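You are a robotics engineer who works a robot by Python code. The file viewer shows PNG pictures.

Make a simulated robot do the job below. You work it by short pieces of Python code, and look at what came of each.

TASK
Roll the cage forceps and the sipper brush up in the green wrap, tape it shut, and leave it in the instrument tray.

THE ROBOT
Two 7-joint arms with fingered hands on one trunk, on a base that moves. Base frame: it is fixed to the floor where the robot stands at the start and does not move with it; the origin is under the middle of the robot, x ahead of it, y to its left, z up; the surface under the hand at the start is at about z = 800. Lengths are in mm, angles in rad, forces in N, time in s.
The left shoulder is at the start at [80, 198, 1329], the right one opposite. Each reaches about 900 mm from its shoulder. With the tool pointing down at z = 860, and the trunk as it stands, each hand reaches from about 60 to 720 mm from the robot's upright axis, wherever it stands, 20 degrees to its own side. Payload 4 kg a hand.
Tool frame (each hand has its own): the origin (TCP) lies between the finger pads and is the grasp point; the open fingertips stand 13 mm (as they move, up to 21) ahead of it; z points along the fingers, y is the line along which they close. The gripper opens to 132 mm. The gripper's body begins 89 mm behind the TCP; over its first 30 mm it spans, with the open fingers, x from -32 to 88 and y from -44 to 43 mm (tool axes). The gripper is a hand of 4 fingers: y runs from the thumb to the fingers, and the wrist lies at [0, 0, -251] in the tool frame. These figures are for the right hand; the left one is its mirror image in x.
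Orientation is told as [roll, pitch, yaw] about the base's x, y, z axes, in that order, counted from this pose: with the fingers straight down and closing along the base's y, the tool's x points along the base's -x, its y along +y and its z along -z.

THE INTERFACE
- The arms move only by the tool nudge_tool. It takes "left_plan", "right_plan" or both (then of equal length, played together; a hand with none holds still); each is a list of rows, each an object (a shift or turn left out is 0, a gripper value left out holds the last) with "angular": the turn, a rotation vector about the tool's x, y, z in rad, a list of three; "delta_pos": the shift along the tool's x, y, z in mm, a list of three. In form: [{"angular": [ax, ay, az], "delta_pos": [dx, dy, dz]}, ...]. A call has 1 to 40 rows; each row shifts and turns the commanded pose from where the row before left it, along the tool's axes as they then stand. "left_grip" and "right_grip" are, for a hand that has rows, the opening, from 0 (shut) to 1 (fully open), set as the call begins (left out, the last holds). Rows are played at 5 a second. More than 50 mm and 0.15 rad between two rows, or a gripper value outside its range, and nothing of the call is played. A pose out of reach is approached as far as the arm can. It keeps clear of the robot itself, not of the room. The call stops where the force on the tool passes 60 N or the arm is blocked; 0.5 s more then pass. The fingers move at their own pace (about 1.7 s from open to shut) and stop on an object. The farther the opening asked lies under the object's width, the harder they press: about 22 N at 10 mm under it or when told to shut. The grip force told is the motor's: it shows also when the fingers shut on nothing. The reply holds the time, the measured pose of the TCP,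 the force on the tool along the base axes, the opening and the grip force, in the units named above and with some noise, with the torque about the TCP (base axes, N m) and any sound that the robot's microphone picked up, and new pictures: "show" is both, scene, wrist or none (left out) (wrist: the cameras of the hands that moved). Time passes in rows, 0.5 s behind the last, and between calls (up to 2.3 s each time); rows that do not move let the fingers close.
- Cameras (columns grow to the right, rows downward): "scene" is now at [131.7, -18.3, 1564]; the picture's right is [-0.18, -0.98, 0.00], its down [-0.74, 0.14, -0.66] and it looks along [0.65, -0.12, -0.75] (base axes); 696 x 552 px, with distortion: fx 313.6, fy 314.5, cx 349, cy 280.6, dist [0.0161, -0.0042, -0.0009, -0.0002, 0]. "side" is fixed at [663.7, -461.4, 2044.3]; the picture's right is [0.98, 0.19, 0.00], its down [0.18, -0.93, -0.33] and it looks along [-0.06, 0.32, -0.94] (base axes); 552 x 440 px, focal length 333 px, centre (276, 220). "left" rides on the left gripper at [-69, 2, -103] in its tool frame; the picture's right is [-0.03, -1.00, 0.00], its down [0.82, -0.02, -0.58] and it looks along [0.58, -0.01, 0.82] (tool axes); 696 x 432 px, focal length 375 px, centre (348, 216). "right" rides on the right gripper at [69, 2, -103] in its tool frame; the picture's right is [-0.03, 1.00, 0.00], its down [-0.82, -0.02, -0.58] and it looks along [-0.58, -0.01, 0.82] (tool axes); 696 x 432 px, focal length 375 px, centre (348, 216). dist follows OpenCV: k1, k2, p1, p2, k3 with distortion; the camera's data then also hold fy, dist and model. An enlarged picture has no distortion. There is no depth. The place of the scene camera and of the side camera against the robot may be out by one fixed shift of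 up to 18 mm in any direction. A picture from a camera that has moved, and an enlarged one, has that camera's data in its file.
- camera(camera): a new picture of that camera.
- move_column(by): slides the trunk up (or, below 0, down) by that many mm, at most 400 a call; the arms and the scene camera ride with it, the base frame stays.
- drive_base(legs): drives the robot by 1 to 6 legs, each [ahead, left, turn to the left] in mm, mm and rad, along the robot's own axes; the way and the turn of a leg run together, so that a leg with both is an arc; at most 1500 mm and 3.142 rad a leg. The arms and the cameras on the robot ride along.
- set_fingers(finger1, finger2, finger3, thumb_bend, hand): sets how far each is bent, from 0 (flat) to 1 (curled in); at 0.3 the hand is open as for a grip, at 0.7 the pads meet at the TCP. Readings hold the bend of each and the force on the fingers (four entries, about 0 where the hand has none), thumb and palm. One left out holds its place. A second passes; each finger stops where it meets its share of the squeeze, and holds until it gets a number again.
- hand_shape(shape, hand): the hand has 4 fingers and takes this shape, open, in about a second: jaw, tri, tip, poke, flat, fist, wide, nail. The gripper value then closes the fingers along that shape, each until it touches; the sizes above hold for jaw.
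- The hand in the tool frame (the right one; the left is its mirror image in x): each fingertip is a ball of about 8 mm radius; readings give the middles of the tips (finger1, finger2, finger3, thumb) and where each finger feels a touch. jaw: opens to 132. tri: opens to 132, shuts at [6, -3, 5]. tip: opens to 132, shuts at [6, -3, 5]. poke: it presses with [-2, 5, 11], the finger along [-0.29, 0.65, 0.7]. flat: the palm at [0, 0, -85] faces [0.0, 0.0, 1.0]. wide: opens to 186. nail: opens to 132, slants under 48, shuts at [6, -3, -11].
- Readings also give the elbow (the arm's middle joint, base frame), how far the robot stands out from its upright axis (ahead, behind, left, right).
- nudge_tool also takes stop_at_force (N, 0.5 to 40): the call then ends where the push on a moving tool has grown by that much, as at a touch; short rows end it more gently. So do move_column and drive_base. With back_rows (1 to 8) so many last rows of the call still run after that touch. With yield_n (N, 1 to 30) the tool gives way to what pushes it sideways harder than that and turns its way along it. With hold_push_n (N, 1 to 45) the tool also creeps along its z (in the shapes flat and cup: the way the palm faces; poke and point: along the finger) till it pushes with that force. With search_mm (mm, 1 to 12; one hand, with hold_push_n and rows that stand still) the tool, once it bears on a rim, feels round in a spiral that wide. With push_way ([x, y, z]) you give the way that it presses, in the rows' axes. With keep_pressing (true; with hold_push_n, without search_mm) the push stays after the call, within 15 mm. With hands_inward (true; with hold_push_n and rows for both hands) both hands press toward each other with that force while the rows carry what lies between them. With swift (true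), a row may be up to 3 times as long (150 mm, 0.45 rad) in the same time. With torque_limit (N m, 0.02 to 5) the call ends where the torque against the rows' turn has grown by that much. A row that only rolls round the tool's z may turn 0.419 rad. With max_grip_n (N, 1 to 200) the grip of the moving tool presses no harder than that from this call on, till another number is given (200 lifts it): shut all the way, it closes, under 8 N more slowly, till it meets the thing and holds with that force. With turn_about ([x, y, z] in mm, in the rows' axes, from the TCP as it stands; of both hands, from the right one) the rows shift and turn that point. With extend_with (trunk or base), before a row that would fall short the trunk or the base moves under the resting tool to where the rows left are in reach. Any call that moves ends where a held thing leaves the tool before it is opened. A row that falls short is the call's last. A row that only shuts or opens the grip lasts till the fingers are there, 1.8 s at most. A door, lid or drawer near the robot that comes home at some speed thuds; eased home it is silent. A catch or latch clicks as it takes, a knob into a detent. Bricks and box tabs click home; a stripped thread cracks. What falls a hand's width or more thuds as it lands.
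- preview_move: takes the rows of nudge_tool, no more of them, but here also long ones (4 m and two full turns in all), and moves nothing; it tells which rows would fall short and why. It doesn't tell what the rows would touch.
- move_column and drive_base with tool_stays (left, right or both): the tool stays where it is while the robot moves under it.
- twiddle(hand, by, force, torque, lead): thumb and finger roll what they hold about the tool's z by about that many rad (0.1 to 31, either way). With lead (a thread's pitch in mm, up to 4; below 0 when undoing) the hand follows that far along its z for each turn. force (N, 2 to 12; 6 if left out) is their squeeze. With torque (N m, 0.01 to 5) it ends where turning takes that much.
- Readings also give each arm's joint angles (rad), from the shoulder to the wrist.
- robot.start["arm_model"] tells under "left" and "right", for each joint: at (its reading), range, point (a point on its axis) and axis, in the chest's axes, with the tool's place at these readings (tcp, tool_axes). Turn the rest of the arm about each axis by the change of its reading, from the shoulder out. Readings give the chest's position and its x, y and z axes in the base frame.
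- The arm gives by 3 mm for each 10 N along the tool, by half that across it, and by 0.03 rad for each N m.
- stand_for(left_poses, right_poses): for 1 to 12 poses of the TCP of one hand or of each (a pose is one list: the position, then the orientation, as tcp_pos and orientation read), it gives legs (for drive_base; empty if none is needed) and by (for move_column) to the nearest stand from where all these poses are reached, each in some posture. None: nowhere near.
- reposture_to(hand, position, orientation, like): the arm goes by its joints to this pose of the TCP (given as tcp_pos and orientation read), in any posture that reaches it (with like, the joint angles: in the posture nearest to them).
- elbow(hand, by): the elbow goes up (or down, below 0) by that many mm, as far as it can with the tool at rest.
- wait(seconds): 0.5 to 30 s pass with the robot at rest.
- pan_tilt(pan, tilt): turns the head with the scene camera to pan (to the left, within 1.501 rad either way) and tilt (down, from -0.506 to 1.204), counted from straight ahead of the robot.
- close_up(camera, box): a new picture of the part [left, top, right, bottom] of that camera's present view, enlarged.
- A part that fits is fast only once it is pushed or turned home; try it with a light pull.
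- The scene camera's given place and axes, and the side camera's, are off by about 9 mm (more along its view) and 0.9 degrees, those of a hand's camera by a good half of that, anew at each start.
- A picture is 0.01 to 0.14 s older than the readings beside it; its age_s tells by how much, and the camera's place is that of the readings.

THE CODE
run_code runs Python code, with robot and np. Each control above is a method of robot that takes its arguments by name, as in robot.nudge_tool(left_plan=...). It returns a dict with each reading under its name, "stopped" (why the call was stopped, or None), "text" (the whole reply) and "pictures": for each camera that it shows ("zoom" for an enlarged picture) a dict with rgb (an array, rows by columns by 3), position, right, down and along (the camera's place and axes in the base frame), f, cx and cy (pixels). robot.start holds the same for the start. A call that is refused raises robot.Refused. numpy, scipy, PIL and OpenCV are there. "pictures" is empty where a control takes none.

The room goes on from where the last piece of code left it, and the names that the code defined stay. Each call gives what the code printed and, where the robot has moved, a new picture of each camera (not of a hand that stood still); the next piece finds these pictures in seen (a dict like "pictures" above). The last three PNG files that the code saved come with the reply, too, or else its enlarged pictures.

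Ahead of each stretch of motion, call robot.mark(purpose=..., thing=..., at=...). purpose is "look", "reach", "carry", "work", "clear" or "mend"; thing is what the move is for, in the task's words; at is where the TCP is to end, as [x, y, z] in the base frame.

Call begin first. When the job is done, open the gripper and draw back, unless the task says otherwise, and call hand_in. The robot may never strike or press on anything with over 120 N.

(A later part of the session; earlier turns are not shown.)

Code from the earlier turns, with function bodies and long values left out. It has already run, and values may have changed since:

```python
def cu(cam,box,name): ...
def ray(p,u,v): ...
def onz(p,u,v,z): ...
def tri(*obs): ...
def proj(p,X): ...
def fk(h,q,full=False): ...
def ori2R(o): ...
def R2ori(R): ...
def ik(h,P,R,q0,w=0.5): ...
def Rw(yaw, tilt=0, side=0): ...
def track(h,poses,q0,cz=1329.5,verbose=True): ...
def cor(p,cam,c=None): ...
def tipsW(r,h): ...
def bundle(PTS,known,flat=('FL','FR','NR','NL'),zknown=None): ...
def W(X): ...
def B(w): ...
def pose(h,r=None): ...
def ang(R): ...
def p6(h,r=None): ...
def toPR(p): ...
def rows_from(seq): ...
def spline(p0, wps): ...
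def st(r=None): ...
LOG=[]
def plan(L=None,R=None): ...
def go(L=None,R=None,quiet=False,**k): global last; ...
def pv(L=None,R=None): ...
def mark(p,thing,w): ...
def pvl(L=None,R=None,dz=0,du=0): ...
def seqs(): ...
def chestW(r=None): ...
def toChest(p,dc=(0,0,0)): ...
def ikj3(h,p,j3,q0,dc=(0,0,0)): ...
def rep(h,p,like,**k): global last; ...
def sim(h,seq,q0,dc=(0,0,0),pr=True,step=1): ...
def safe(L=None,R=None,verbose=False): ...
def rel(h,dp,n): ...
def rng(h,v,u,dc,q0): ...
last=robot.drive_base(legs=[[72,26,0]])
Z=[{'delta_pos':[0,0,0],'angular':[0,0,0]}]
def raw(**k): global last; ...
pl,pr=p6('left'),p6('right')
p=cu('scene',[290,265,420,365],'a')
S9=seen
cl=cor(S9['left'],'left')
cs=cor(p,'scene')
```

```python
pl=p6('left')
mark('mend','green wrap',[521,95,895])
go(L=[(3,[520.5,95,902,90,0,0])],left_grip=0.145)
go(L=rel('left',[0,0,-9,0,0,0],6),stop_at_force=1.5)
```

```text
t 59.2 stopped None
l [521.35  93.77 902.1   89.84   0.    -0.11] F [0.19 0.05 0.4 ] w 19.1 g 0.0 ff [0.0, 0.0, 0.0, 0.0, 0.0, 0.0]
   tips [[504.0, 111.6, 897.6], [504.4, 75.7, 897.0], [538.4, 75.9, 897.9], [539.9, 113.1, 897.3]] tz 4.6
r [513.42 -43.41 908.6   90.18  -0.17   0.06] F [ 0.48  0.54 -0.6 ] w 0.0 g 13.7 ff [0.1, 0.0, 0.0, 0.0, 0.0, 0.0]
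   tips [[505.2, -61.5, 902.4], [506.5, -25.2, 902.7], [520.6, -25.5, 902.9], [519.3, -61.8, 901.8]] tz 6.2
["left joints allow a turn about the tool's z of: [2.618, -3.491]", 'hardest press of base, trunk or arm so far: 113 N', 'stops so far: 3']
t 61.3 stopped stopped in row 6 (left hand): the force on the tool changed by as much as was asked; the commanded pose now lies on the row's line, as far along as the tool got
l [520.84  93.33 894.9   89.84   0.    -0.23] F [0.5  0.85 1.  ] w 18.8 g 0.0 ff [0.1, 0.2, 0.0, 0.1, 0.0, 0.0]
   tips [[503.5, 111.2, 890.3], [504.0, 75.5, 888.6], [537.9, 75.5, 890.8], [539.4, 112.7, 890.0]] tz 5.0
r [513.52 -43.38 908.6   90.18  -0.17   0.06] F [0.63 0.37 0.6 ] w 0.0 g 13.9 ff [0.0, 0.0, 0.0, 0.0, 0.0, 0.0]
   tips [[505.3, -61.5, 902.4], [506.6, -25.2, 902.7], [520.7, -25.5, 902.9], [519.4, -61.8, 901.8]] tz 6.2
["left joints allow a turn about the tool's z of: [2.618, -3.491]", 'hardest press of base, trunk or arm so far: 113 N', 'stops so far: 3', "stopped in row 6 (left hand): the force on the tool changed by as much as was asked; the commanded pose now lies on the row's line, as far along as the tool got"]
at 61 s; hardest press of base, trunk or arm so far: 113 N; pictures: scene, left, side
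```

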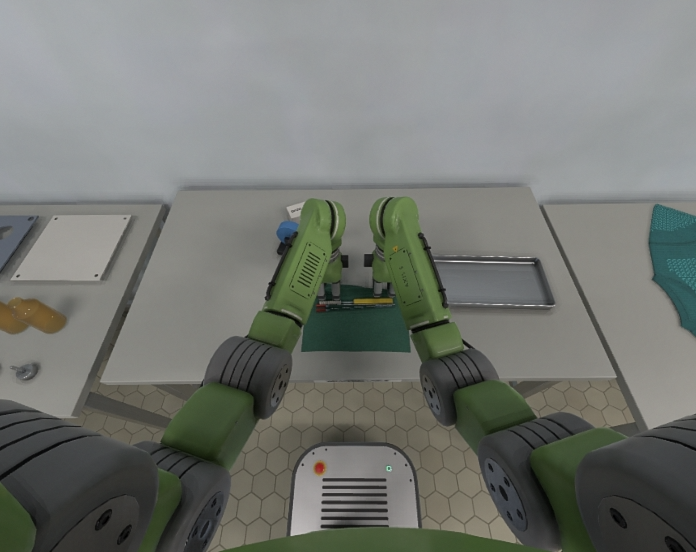

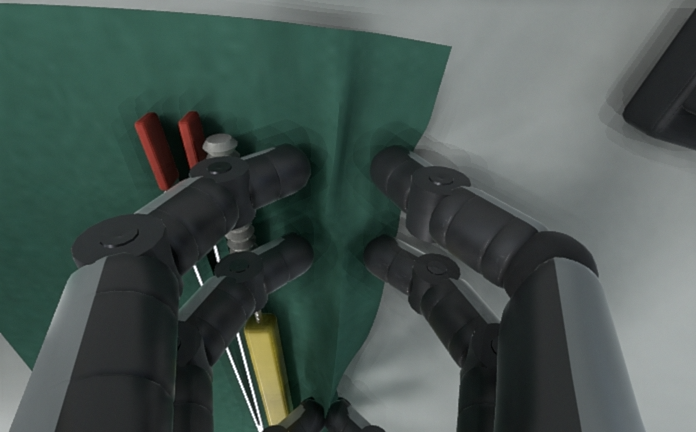

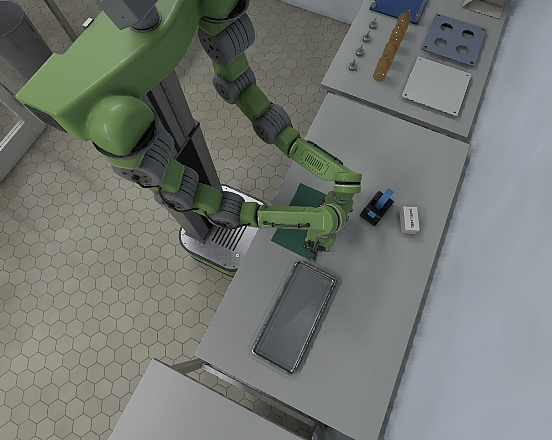

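```python
raw(left_plan=[{'delta_pos':[0,0,1.2],'angular':[0,0,0]}]+Z*3,left_grip=0,hold_push_n=3,max_grip_n=14)
p=cu('left',[200,0,500,300],'a')
pl=p6('left');mark('work','green wrap',[513,95,908])
go([(3,[514,95,908,90,0,0])])
```

```text
t 65.2 stopped None
l [520.82  93.42 897.4   89.78  -0.4   -0.17] F [-1.14  0.01  5.9 ] w 0.2 g 9.8 ff [0.0, 0.0, 0.1, 0.0, 0.0, 0.0]
   tips [[510.7, 111.2, 891.2], [512.8, 75.2, 890.0], [527.4, 76.0, 890.2], [528.1, 111.6, 891.3]] tz 6.7
r [513.23 -43.05 906.9   90.18  -0.29   0.06] F [-0.42  0.41 -0.4 ] w 0.0 g 14.0 ff [0.0, 0.1, 0.0, 0.0, 0.0, 0.1]
   tips [[505.0, -61.2, 900.6], [506.3, -24.9, 901.0], [520.4, -25.1, 901.3], [519.1, -61.4, 900.1]] tz 6.2
["left joints allow a turn about the tool's z of: [2.618, -3.491]", 'hardest press of base, trunk or arm so far: 113 N', 'stops so far: 3']
t 66.5 stopped None
l [514.12  94.15 904.4   90.07   0.11   0.06] F [-0.43 -0.32 -0.2 ] w 0.2 g 14.2 ff [0.0, 0.0, 0.0, 0.0, 0.1, 0.0]
   tips [[503.9, 111.9, 898.3], [507.1, 76.1, 897.3], [521.5, 76.1, 898.5], [519.2, 112.6, 898.1]] tz 6.4
r [512.88 -42.11 907.8   90.18  -0.17   0.06] F [-0.12  0.07  0.  ] w 0.0 g 13.9 ff [0.0, 0.0, 0.0, 0.0, 0.0, 0.0]
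   tips [[504.7, -60.2, 901.6], [505.9, -23.9, 901.9], [520.0, -24.2, 902.1], [518.8, -60.5, 901.0]] tz 6.2
["left joints allow a turn about the tool's z of: [2.618, -3.665]", 'hardest press of base, trunk or arm so far: 113 N', 'stops so far: 3']
at 67 s; hardest press of base, trunk or arm so far: 113 N; pictures: scene, left, side, a.png
```

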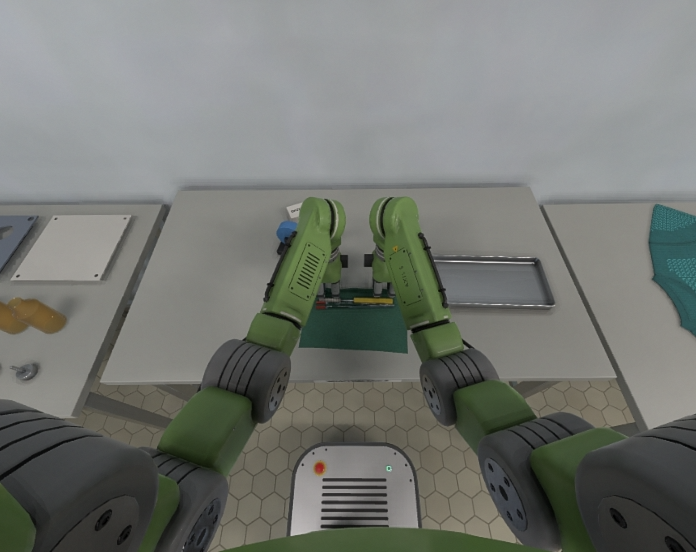

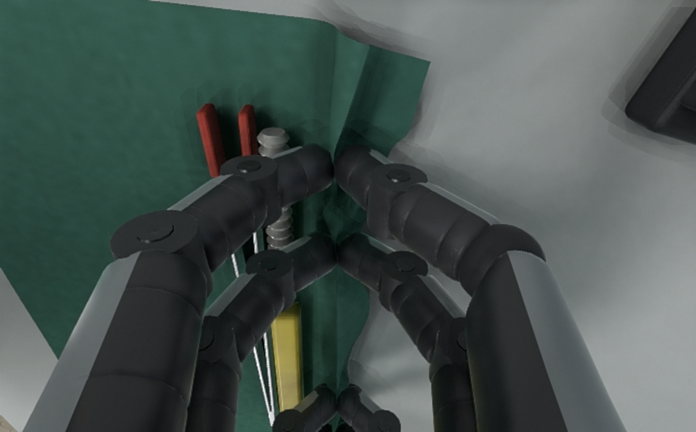

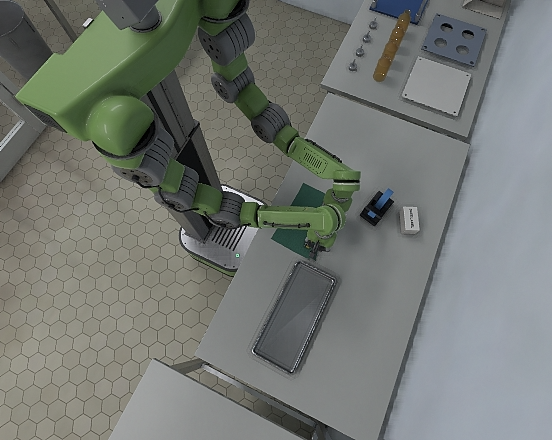

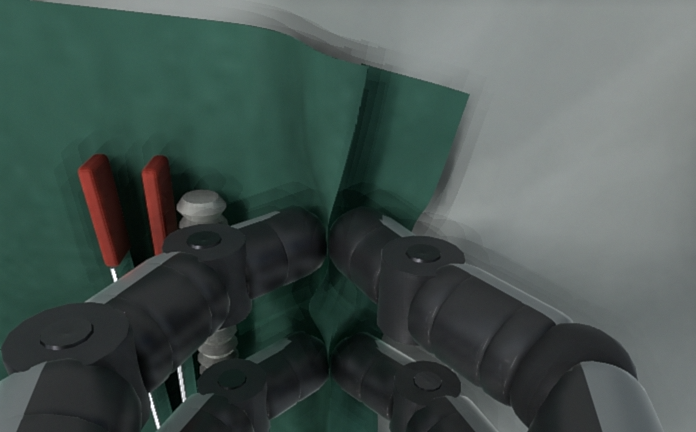

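```python
pl,pr=p6('left'),p6('right')
mark('work','green wrap',[476,95,910])
LW=[(3,[503,95,911,90,0,0]),(3,[489,95,912.5,90,0,0]),(3,[477,95,911,90,0,0])]
RW=[(3,[502,-42,912,90,0,0]),(3,[487,-42,913.5,90,0,0]),(3,[473,-42,912,90,0,0])]
if safe(LW,RW): go(LW,RW)
p=cu('scene',[290,265,420,365],'a');p1=cu('left',[200,0,500,220],'b');p2=cu('right',[200,0,500,220],'c')
```

```text
left J3y 199 J4 minx 189 miny 154 err 0.0 end q [-0.31 -0.2   1.07  0.89  2.37  2.19 -0.46]
right J3y 188 J4 minx 192 miny 154 err 0.0 end q [-0.31  0.04  0.48  1.41  2.16  2.5  -0.67]
t 68.8 stopped None
l [476.43  95.96 910.3   90.07   0.06   0.06] F [ 0.81 -1.13  1.3 ] w 0.2 g 13.5 ff [0.0, 0.0, 0.0, 0.0, 0.0, 0.0]
   tips [[466.2, 113.8, 904.2], [469.4, 78.0, 903.2], [483.8, 77.9, 904.4], [481.5, 114.4, 904.0]] tz 6.4
r [473.49 -40.53 911.4   90.18  -0.29   0.06] F [-0.13  0.48  0.  ] w 0.0 g 14.4 ff [0.0, 0.0, 0.1, 0.0, 0.0, 0.0]
   tips [[465.3, -58.6, 905.1], [466.6, -22.3, 905.5], [480.7, -22.6, 905.8], [479.4, -58.9, 904.6]] tz 6.2
["left joints allow a turn about the tool's z of: [2.618, -3.665]", "right joints allow a turn about the tool's z of: [3.665, -2.443]", 'hardest press of base, trunk or arm so far: 113 N', 'stops so far: 3']
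at 69 s; hardest press of base, trunk or arm so far: 113 N; pictures: scene, right, left, side, a.png, b.png, c.png
```

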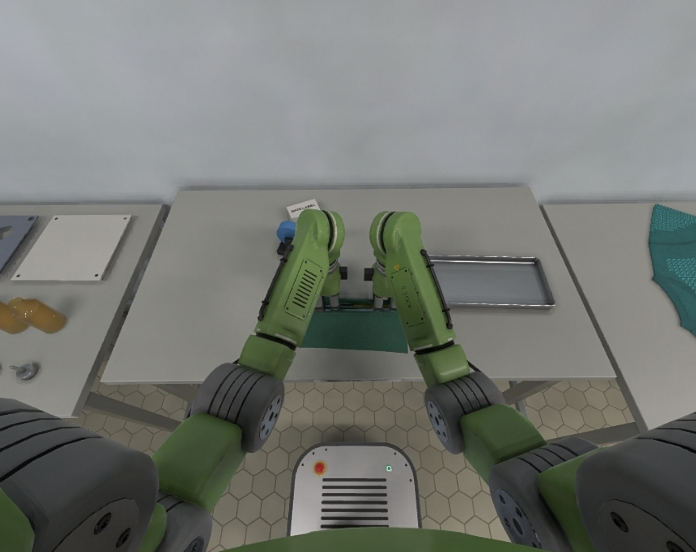

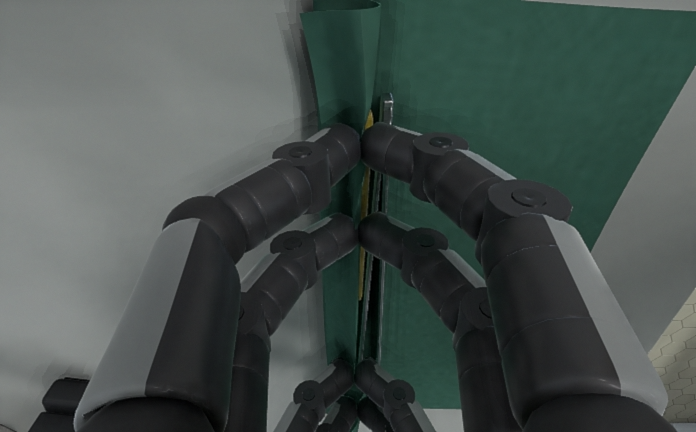

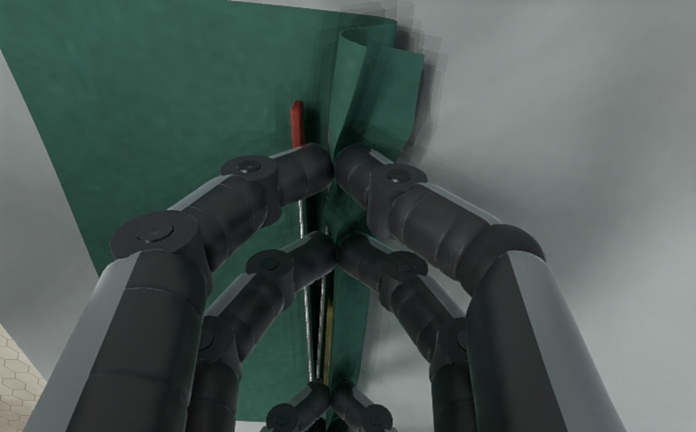

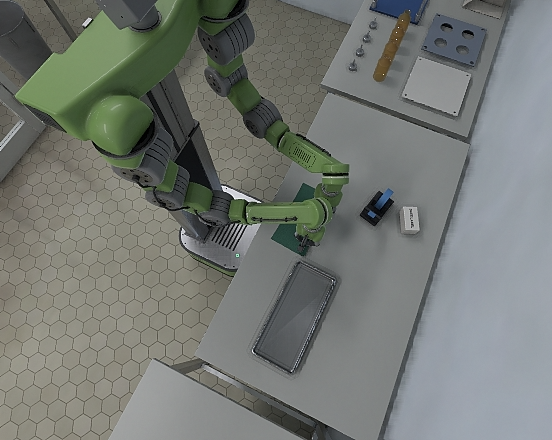

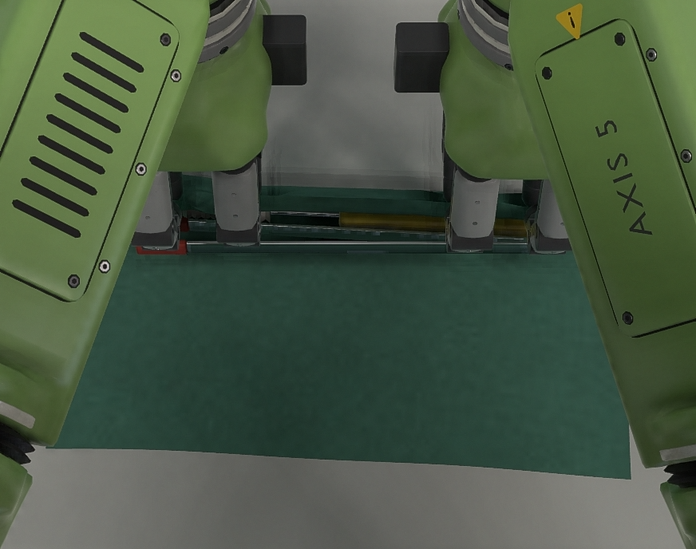

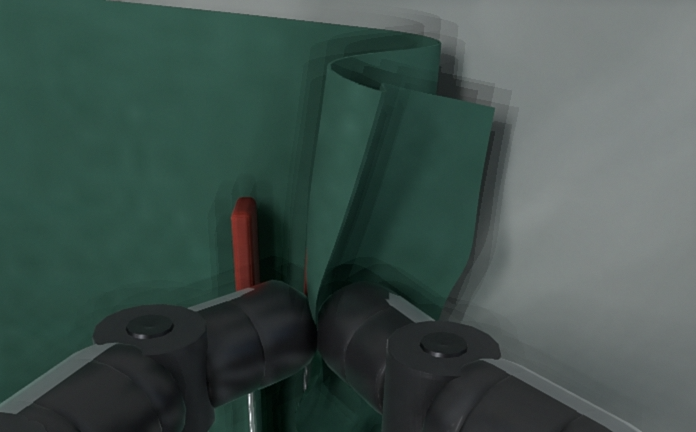

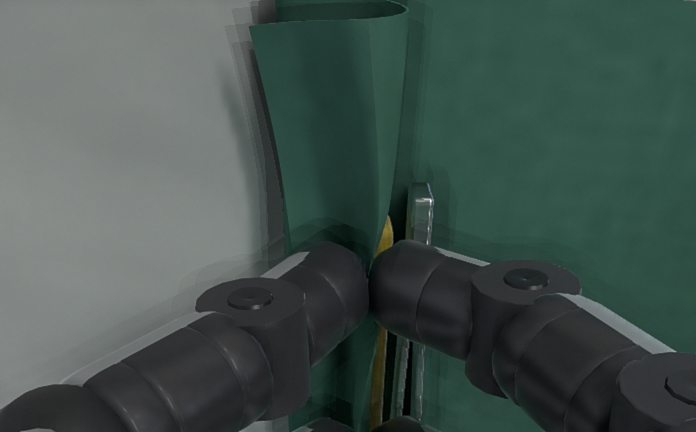

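```python
S10=seen;cs=cor(p,'scene');c1=cor(p1,'left');c2=cor(p2,'right');cr=cor(S10['right'],'right');cl=cor(S10['left'],'left')
print('near edge',W(onz(cs,47,448,881.5)),W(onz(cs,630,479,881.5)),W(onz(cl,0,50,881.5)),W(onz(cl,97,272,881.5)),W(onz(cr,696,12,881.5)),W(onz(cr,594,249,881.5)))
print('forceps near prong',W(onz(c1,243,199,891)),W(onz(c2,422,186,891)),W(onz(cs,190,242,891)),W(onz(cs,445,241,891)))
print('handle',W(onz(c2,392,225,892)))
print('left side edge',W(onz(cl,231,2,881.5)),W(onz(c1,440,42,886)),W(onz(c1,333,66,903)),W(onz(c1,494,110,897)))
print('right side edge',W(onz(cr,524,1,881.5)),W(onz(c2,406,8,903)),W(onz(c2,250,26,897)))
```

```text
near edge [365.4  164.84 881.5 ] [351.15 -94.06 881.5 ] [366.73 144.08 881.5 ] [361.49  44.58 881.5 ] [361.56 -93.88 881.5 ] [357.78   9.08 881.5 ]
forceps near prong [462.9  132.56 891.  ] [462.17 -72.3  891.  ] [463.95 104.52 891.  ] [464.34 -16.26 891.  ]
handle [467.43 -65.67 892.  ]
left side edge [443.59 159.38 881.5 ] [493.89 155.87 886.  ] [477.61 155.12 903.  ] [501.36 148.68 897.  ]
right side edge [418.39 -98.5  881.5 ] [ 466.36 -101.44  903.  ] [489.25 -98.95 897.  ]
at 69 s; hardest press of base, trunk or arm so far: 113 N; pictures: none, as the robot has not moved
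```

```python
mark('work','green wrap',[455,95,908])
LW=[(3,[464,96,910,89,0,0]),(3,[455,96,907.5,88,0,0])]
RW=[(3,[461,-41,910.5,89,0,0]),(3,[451,-41,907.5,88,0,0])]
if safe(LW,RW): go(LW,RW)
def look3(sb=[290,275,420,375],hb=[200,0,500,220]):
    global cs,c1,c2,cl,cr
    cs=cor(cu('scene',sb,'a'),'scene');c1=cor(cu('left',hb,'b'),'left');c2=cor(cu('right',hb,'c'),'right')
look3()
```

```text
left J3y 208 J4 minx 169 miny 161 err 0.0 end q [-0.33 -0.29  1.1   0.95  2.36  2.2  -0.49]
right J3y 195 J4 minx 173 miny 160 err 0.0 end q [-0.32 -0.03  0.5   1.47  2.15  2.52 -0.64]
t 70.4 stopped None
l [455.55  95.56 908.2   88.01  -0.29  -0.01] F [ 0.94 -2.03  0.6 ] w 0.2 g 14.0 ff [0.0, 0.1, 0.0, 0.0, 0.0, 0.0]
   tips [[446.0, 113.7, 902.0], [448.0, 77.8, 901.1], [462.3, 77.2, 902.3], [461.9, 113.7, 902.3]] tz 6.2
r [450.47 -42.62 908.3   87.83   0.23   0.07] F [-0.57  1.4   0.1 ] w 0.0 g 13.8 ff [0.0, 0.0, 0.0, 0.0, 0.0, 0.0]
   tips [[441.5, -60.4, 902.1], [444.2, -24.2, 902.4], [458.3, -25.0, 902.6], [455.5, -61.2, 901.5]] tz 6.2
["left joints allow a turn about the tool's z of: [2.618, -3.665]", "right joints allow a turn about the tool's z of: [3.665, -2.618]", 'hardest press of base, trunk or arm so far: 113 N', 'stops so far: 3']
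at 70 s; hardest press of base, trunk or arm so far: 113 N; pictures: scene, right, left, side, a.png, b.png, c.png
```

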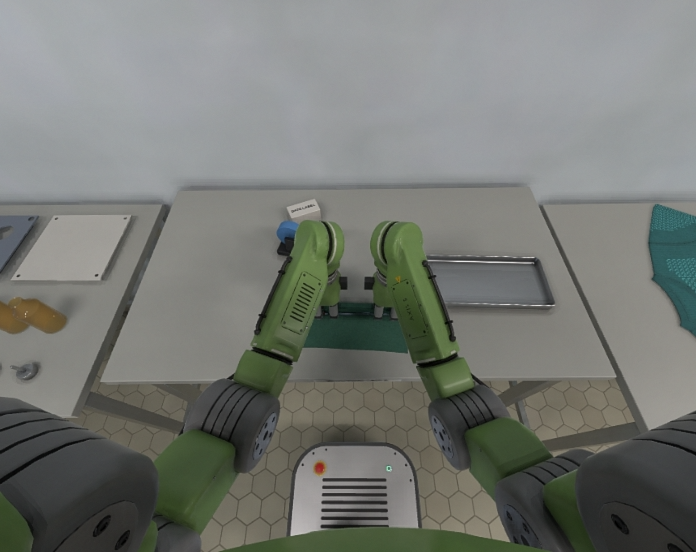

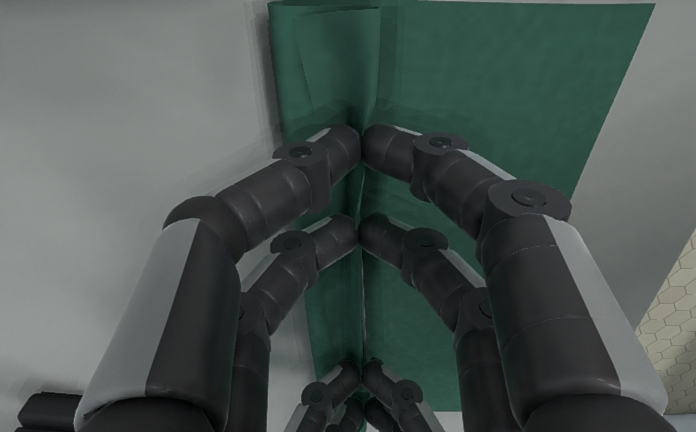

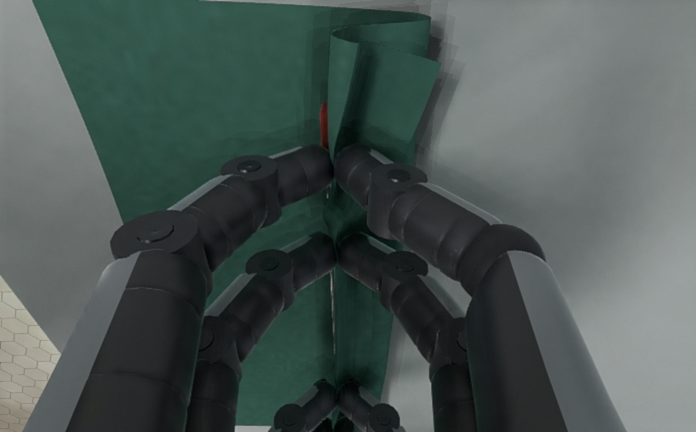

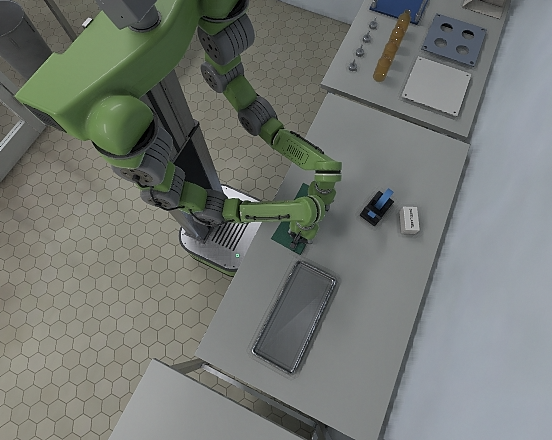

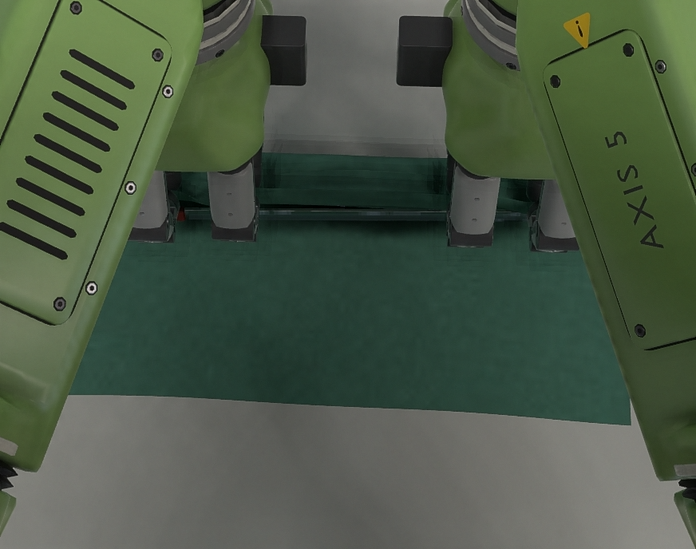

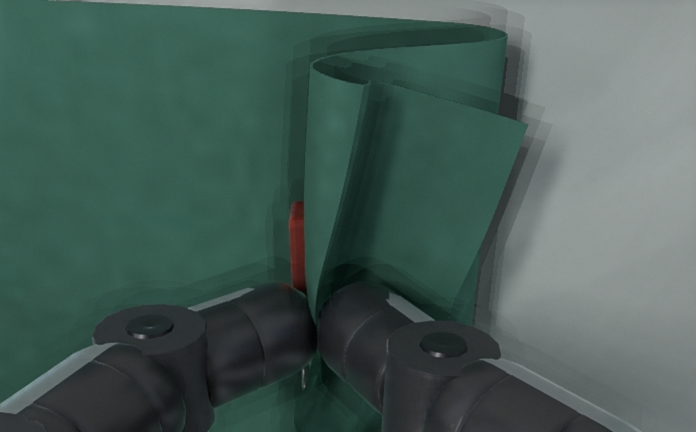

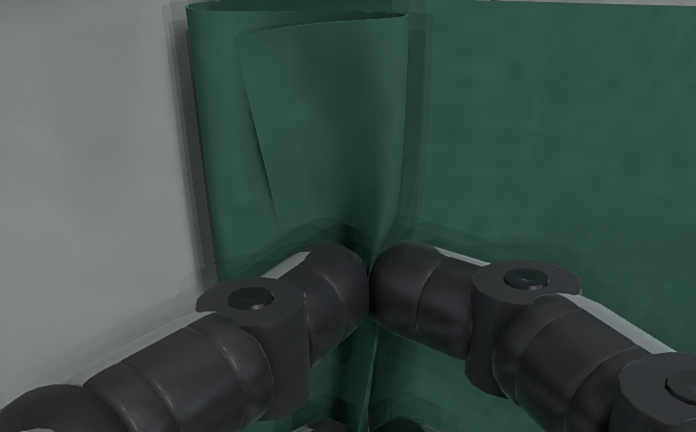

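```python
pl,pr=p6('left'),p6('right')
go([(2,pl+[-7,0,1.5,0,0,0])],[(2,pr+[-5,0,1.5,0,0,0])],quiet=True)
mark('reach','green wrap',[461,98,918])
LW=[(1,p6('left')+[0,0,3,0,0,0]),(3,[461,98,918,88,8,0])]
RW=[(1,p6('right')+[0,0,3,0,0,0]),(3,[455,-38,918,88,8,0])]
go(LW,RW,left_grip=0.33,right_grip=0.3)
look3(hb=[180,0,520,240])
```

```text
t 73.2 stopped None
l [462.37  97.14 919.1   88.1    8.26  -0.01] F [-0.24  0.14 -0.2 ] w 44.4 g 0.1 ff [0.0, 0.1, 0.0, 0.0, 0.1, 0.0]
   tips [[432.5, 115.6, 918.0], [431.3, 80.2, 918.1], [491.2, 78.6, 909.8], [492.1, 114.1, 910.1]] tz 5.2
r [454.38 -38.6  916.2   87.9    8.09  -0.22] F [-0.05 -0.22 -1.  ] w 39.4 g 0.1 ff [0.0, 0.0, 0.0, 0.0, 0.1, 0.0]
   tips [[425.6, -55.0, 915.2], [427.5, -19.6, 915.1], [482.0, -21.0, 907.6], [480.8, -57.9, 907.6]] tz 4.8
["left joints allow a turn about the tool's z of: [2.618, -4.014]", "right joints allow a turn about the tool's z of: [3.84, -2.443]", 'hardest press of base, trunk or arm so far: 113 N', 'stops so far: 3']
at 73 s; hardest press of base, trunk or arm so far: 113 N; pictures: scene, right, left, side, a.png, b.png, c.png
```

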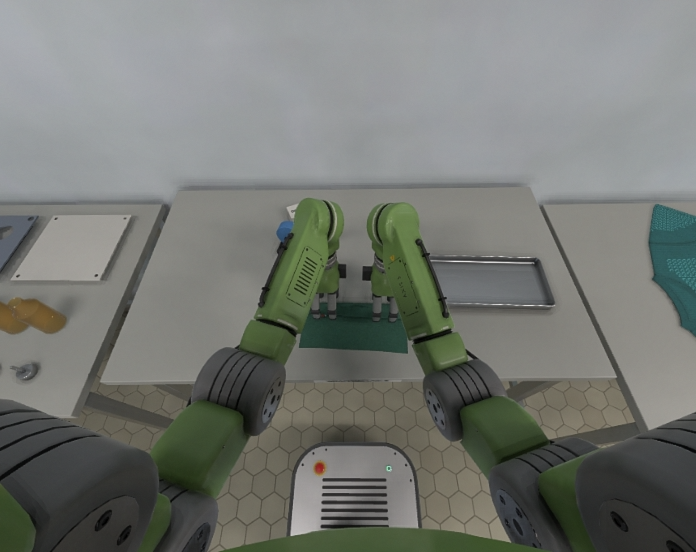

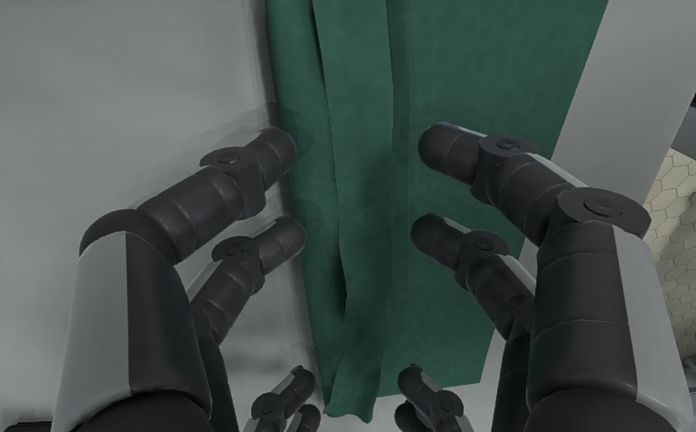

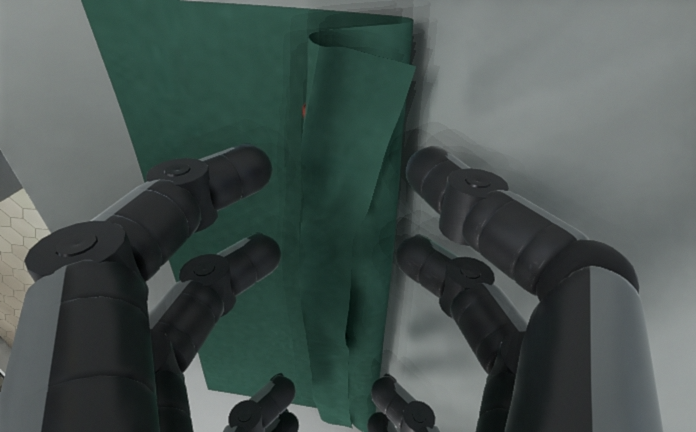

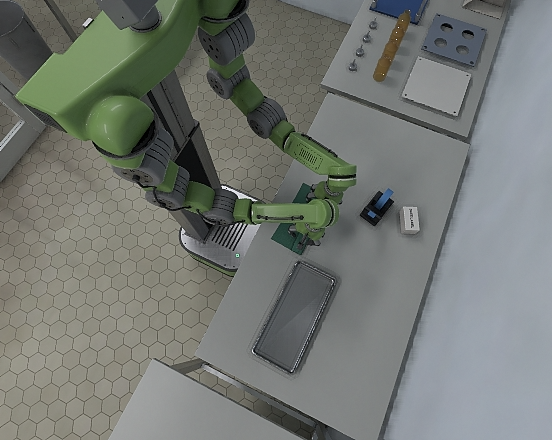

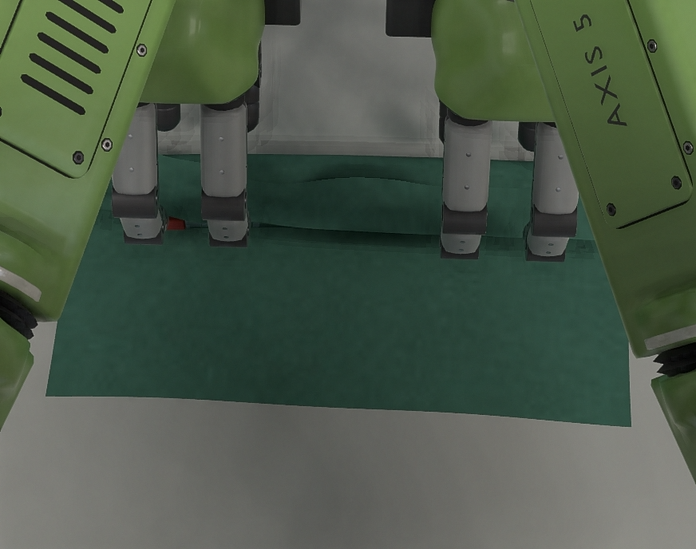

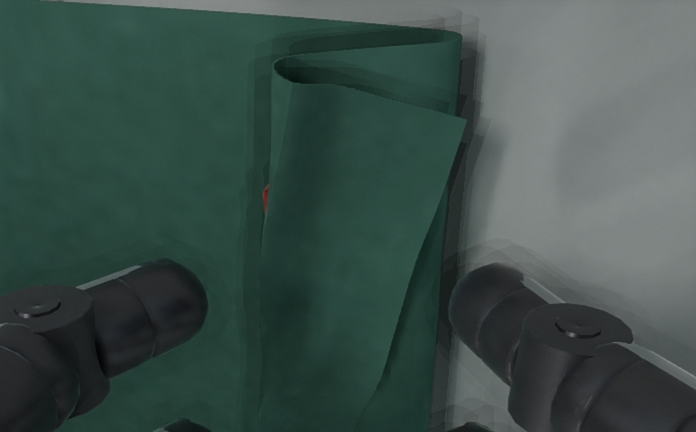

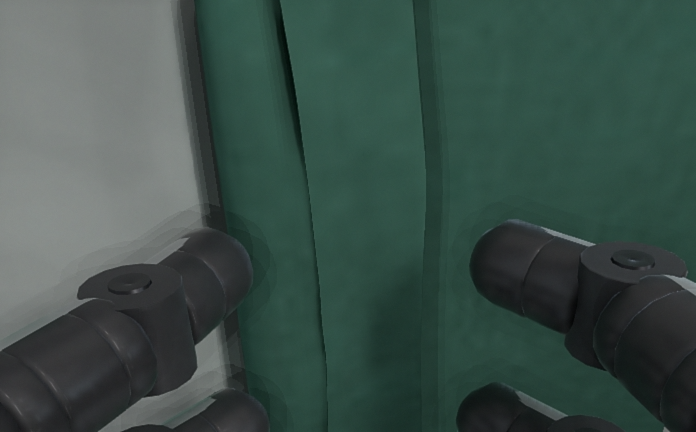

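```python
S11=seen;cr=cor(S11['right'],'right');cl=cor(S11['left'],'left')
print('rear L',[W(onz(c1,*uv,886)).round(0) for uv in [(460,45),(447,190),(438,300),(432,420)]])
print('front L',[W(onz(c1,*uv,893)).round(0) for uv in [(274,68),(264,195),(260,300),(260,420)]])
print('rear R',[W(onz(c2,*uv,886)).round(0) for uv in [(196,0),(208,130),(221,225),(243,385)]])
print('front R',[W(onz(c2,*uv,892)).round(0) for uv in [(413,0),(423,130),(424,280),(421,420)]])
print('hem R',[W(onz(c2,*uv,894)).round(0) for uv in [(278,0),(302,150),(322,330)]])
print('near edge',W(onz(cs,46,396,881.5)),W(onz(cs,631,427,881.5)))
def tool_pt(c,h,u,v,x):
    o,dd=ray(c,u,v);P=np.array(last[h+'_tcp_pos']);R=ori2R(last[h+'_orientation'])
    o=R.T@(o-P);dd=R.T@dd;return o+dd*(x-o[0])/dd[0]
for x in (-27,-29):
    print('DIP',tool_pt(cl,'left',180,171,x),'PIP',tool_pt(cl,'left',76,246,x),'disc edge',tool_pt(cl,'left',148,173,x),tool_pt(cl,'left',26,260,x))
print('tip',tool_pt(cl,'left',245,171,-18))
```

```text
rear L [array([483., 155., 886.]), array([483., 129., 886.]), array([482., 105., 886.]), array([483.,  71., 886.])]
front L [array([451., 152., 893.]), array([447., 129., 893.]), array([444., 106., 893.]), array([441.,  73., 893.])]
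rear R [array([476., -99., 886.]), array([478., -76., 886.]), array([478., -57., 886.]), array([480., -15., 886.])]
front R [array([438., -96., 892.]), array([436., -74., 892.]), array([435., -41., 892.]), array([436.,  -0., 892.])]
hem R [array([461., -98., 894.]), array([460., -73., 894.]), array([460., -32., 894.])]
near edge [365.49 165.16 881.5 ] [351.25 -94.4  881.5 ]
DIP [-27.    43.35  -9.33] PIP [-27.    53.36 -41.47] disc edge [-27.    51.56 -10.71] [-27.    60.59 -45.85]
DIP [-29.    41.62 -12.89] PIP [-29.    51.24 -43.79] disc edge [-29.    49.5  -14.21] [-29.    58.18 -47.99]
tip [-18.    30.26   7.32]
at 73 s; hardest press of base, trunk or arm so far: 113 N; pictures: none, as the robot has not moved
```

```python
mark('reach','green wrap',[465,97,895])
go([(3,[465.5,97,906,88,0,0])],[(3,[463,-37,906,88,0,0])],left_grip=0.305,right_grip=0.26,quiet=True)
pl,pr=p6('left'),p6('right')
go(rel('left',np.array([465.5,97,895,88,0,0])-pl,5),rel('right',np.array([463,-37,895,88,0,0])-pr,5),stop_at_force=2.5)
look3(hb=[180,0,520,240])
```

```text
t 75.8 stopped None
l [466.39  97.58 894.5   88.01  -0.06   0.06] F [-0.02 -0.32 -0.2 ] w 39.3 g 0.0 ff [0.0, 0.0, 0.0, 0.0, 0.0, 0.0]
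   tips [[438.7, 116.3, 888.8], [437.4, 80.1, 889.0], [494.5, 78.6, 889.2], [495.2, 115.2, 889.2]] tz 5.4
r [461.88 -38.4  895.8   88.06  -0.1   -0.35] F [-0.1  -0.03  0.2 ] w 33.8 g 0.1 ff [0.1, 0.0, 0.0, 0.0, 0.0, 0.0]
   tips [[436.9, -55.8, 890.7], [437.0, -19.4, 891.0], [486.9, -20.9, 891.0], [486.0, -57.4, 890.6]] tz 5.0
["left joints allow a turn about the tool's z of: [2.618, -3.665]", "right joints allow a turn about the tool's z of: [3.665, -2.618]", 'hardest press of base, trunk or arm so far: 113 N', 'stops so far: 3']
at 76 s; hardest press of base, trunk or arm so far: 113 N; pictures: scene, right, left, side, a.png, b.png, c.png
```

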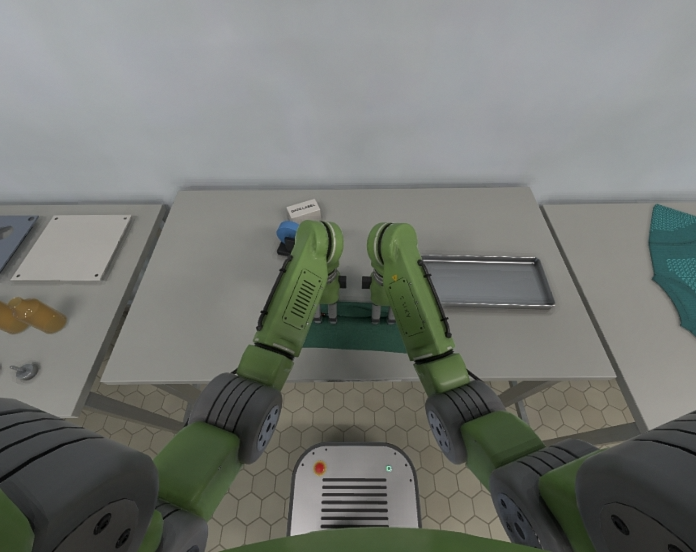

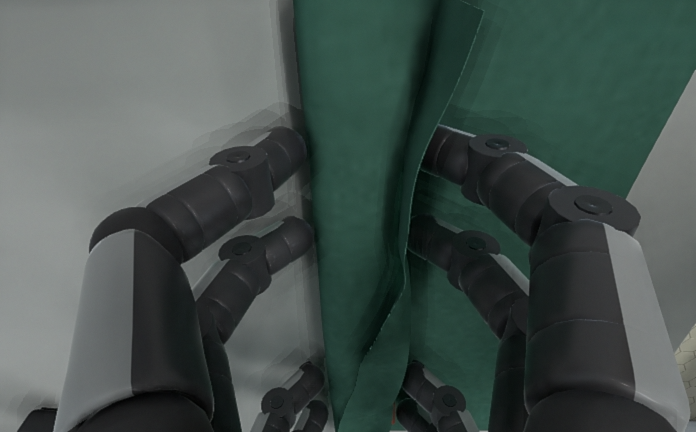

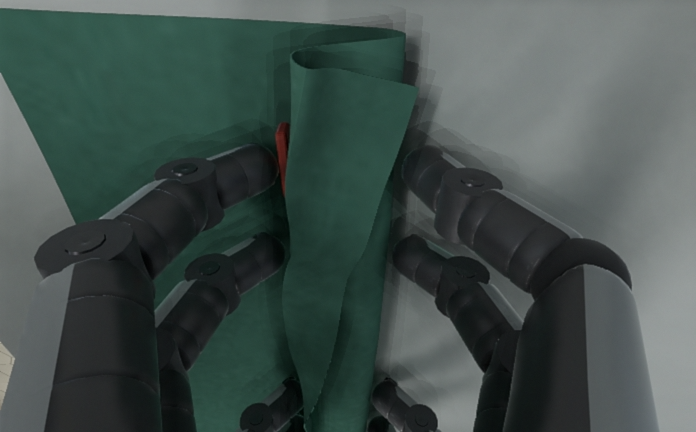

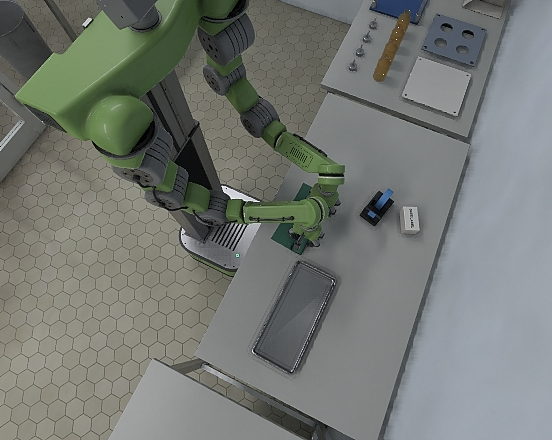

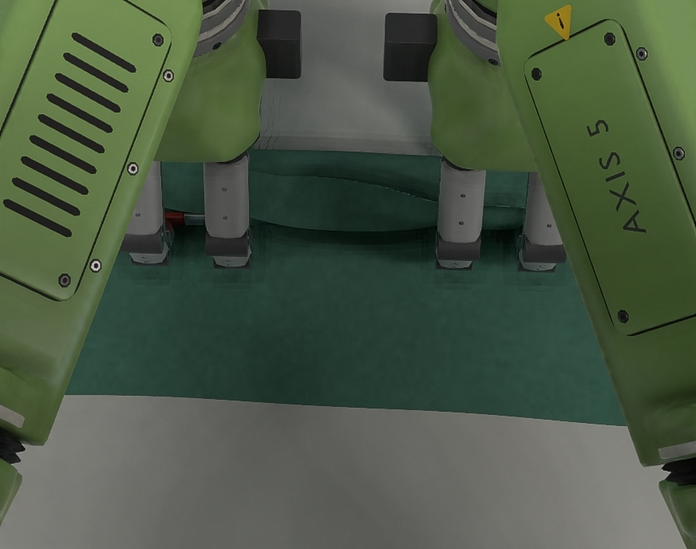

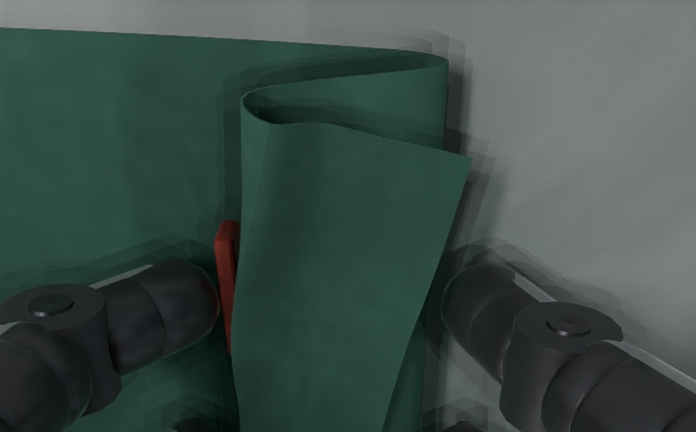

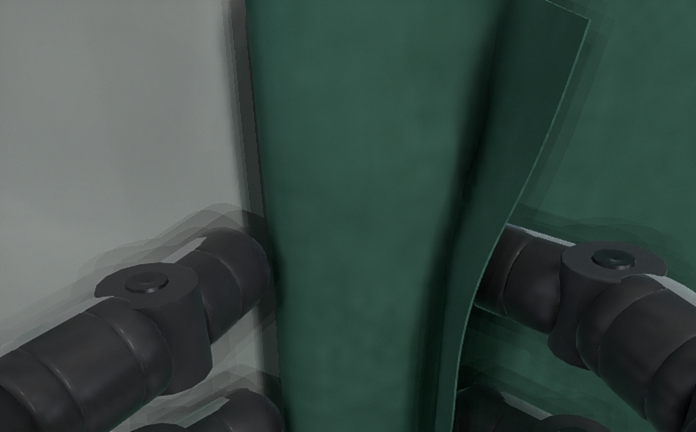

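```python
mark('work','green wrap',[465,97,895])
pl,pr=p6('left'),p6('right')
go([(1,pl+[0,0,0.7,0,0,0]),(3,pl+[0,0,0.7,0,0,0])],[(1,pr+[0,0,-0.7,0,0,0]),(3,pr+[0,0,-0.7,0,0,0])],left_grip=0,right_grip=0,max_grip_n=6)
look3(hb=[180,0,520,240])
```

```text
t 77.7 stopped None
l [466.42  99.44 896.3   87.95  -0.     0.06] F [ 0.05  0.22 -0.6 ] w 21.9 g 6.3 ff [7.4, 6.5, 5.9, 0.0, 4.8, 0.0]
   tips [[444.7, 117.0, 891.1], [445.4, 82.2, 892.0], [484.0, 80.2, 891.6], [485.6, 116.4, 889.7]] tz 5.2
r [461.92 -38.18 896.    88.06  -0.1   -0.35] F [-0.24  0.14  2.7 ] w 15.5 g 5.9 ff [0.0, 3.7, 5.4, 0.0, 3.5, 0.0]
   tips [[442.4, -55.6, 889.5], [444.3, -19.4, 890.1], [479.5, -20.6, 891.0], [478.4, -56.4, 889.6]] tz 5.9
["left joints allow a turn about the tool's z of: [2.618, -3.665]", "right joints allow a turn about the tool's z of: [3.665, -2.618]", 'hardest press of base, trunk or arm so far: 113 N', 'stops so far: 3']
at 79 s; hardest press of base, trunk or arm so far: 113 N; pictures: scene, right, left, side, a.png, b.png, c.png
```

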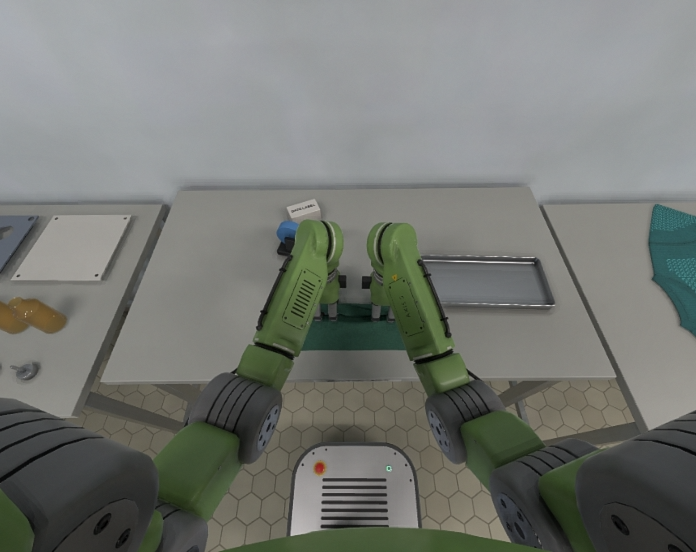

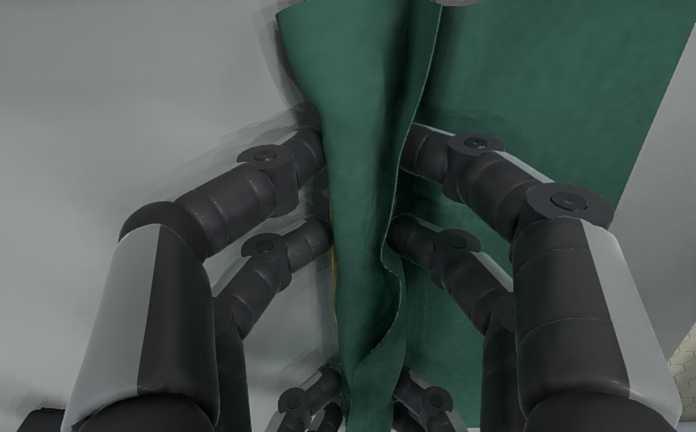

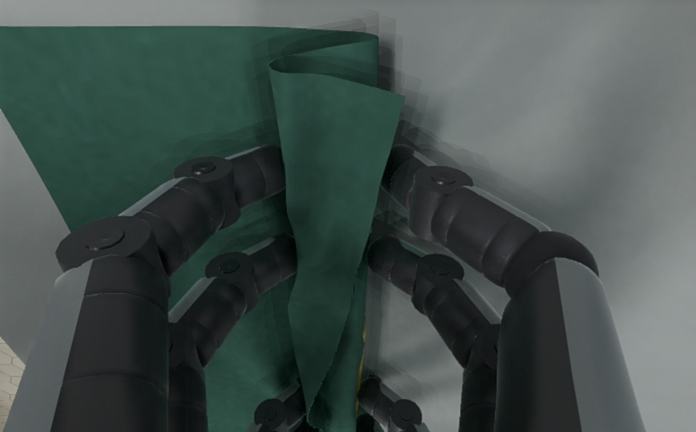

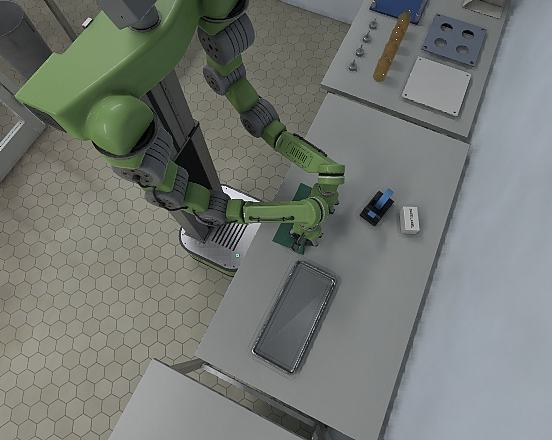

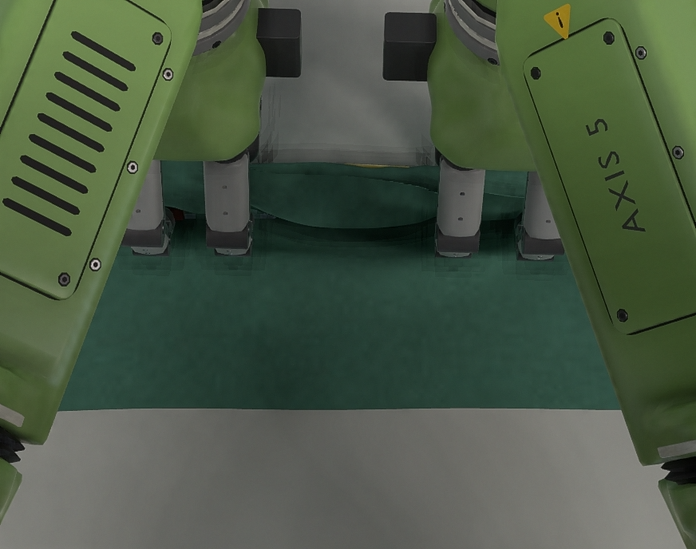

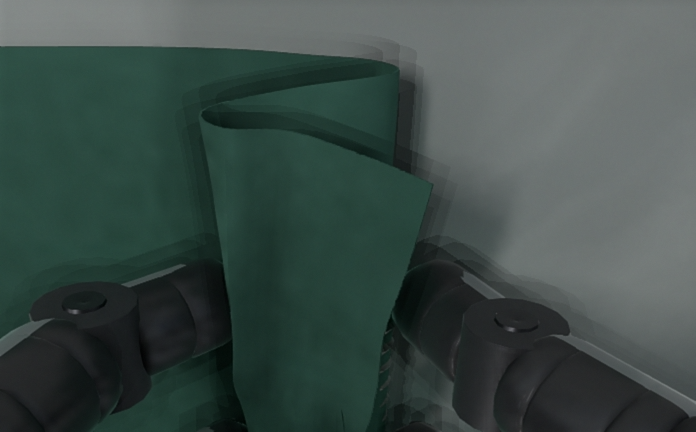

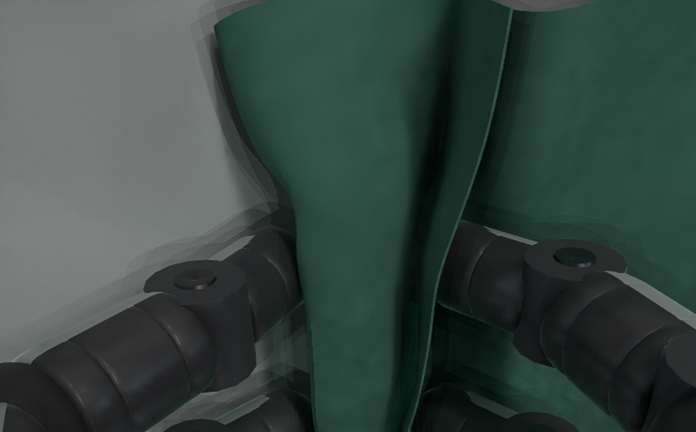

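```python
p1=cu('right',[280,170,420,340],'a');p2=cu('left',[300,150,440,290],'b');p3=cu('left',[290,290,420,432],'c')
print(last['left_fingertips'],last['right_fingertips'])
```

```text
[[-16.8, 22.3, 5.2], [18.0, 20.4, 4.3], [18.6, -18.3, 4.7], [-17.6, -18.6, 6.6]] [[18.0, 18.9, 6.6], [-18.2, 18.3, 5.8], [-18.2, -17.0, 4.9], [17.6, -17.1, 6.5]]
at 82 s; hardest press of base, trunk or arm so far: 113 N; pictures: a.png, b.png, c.png
```

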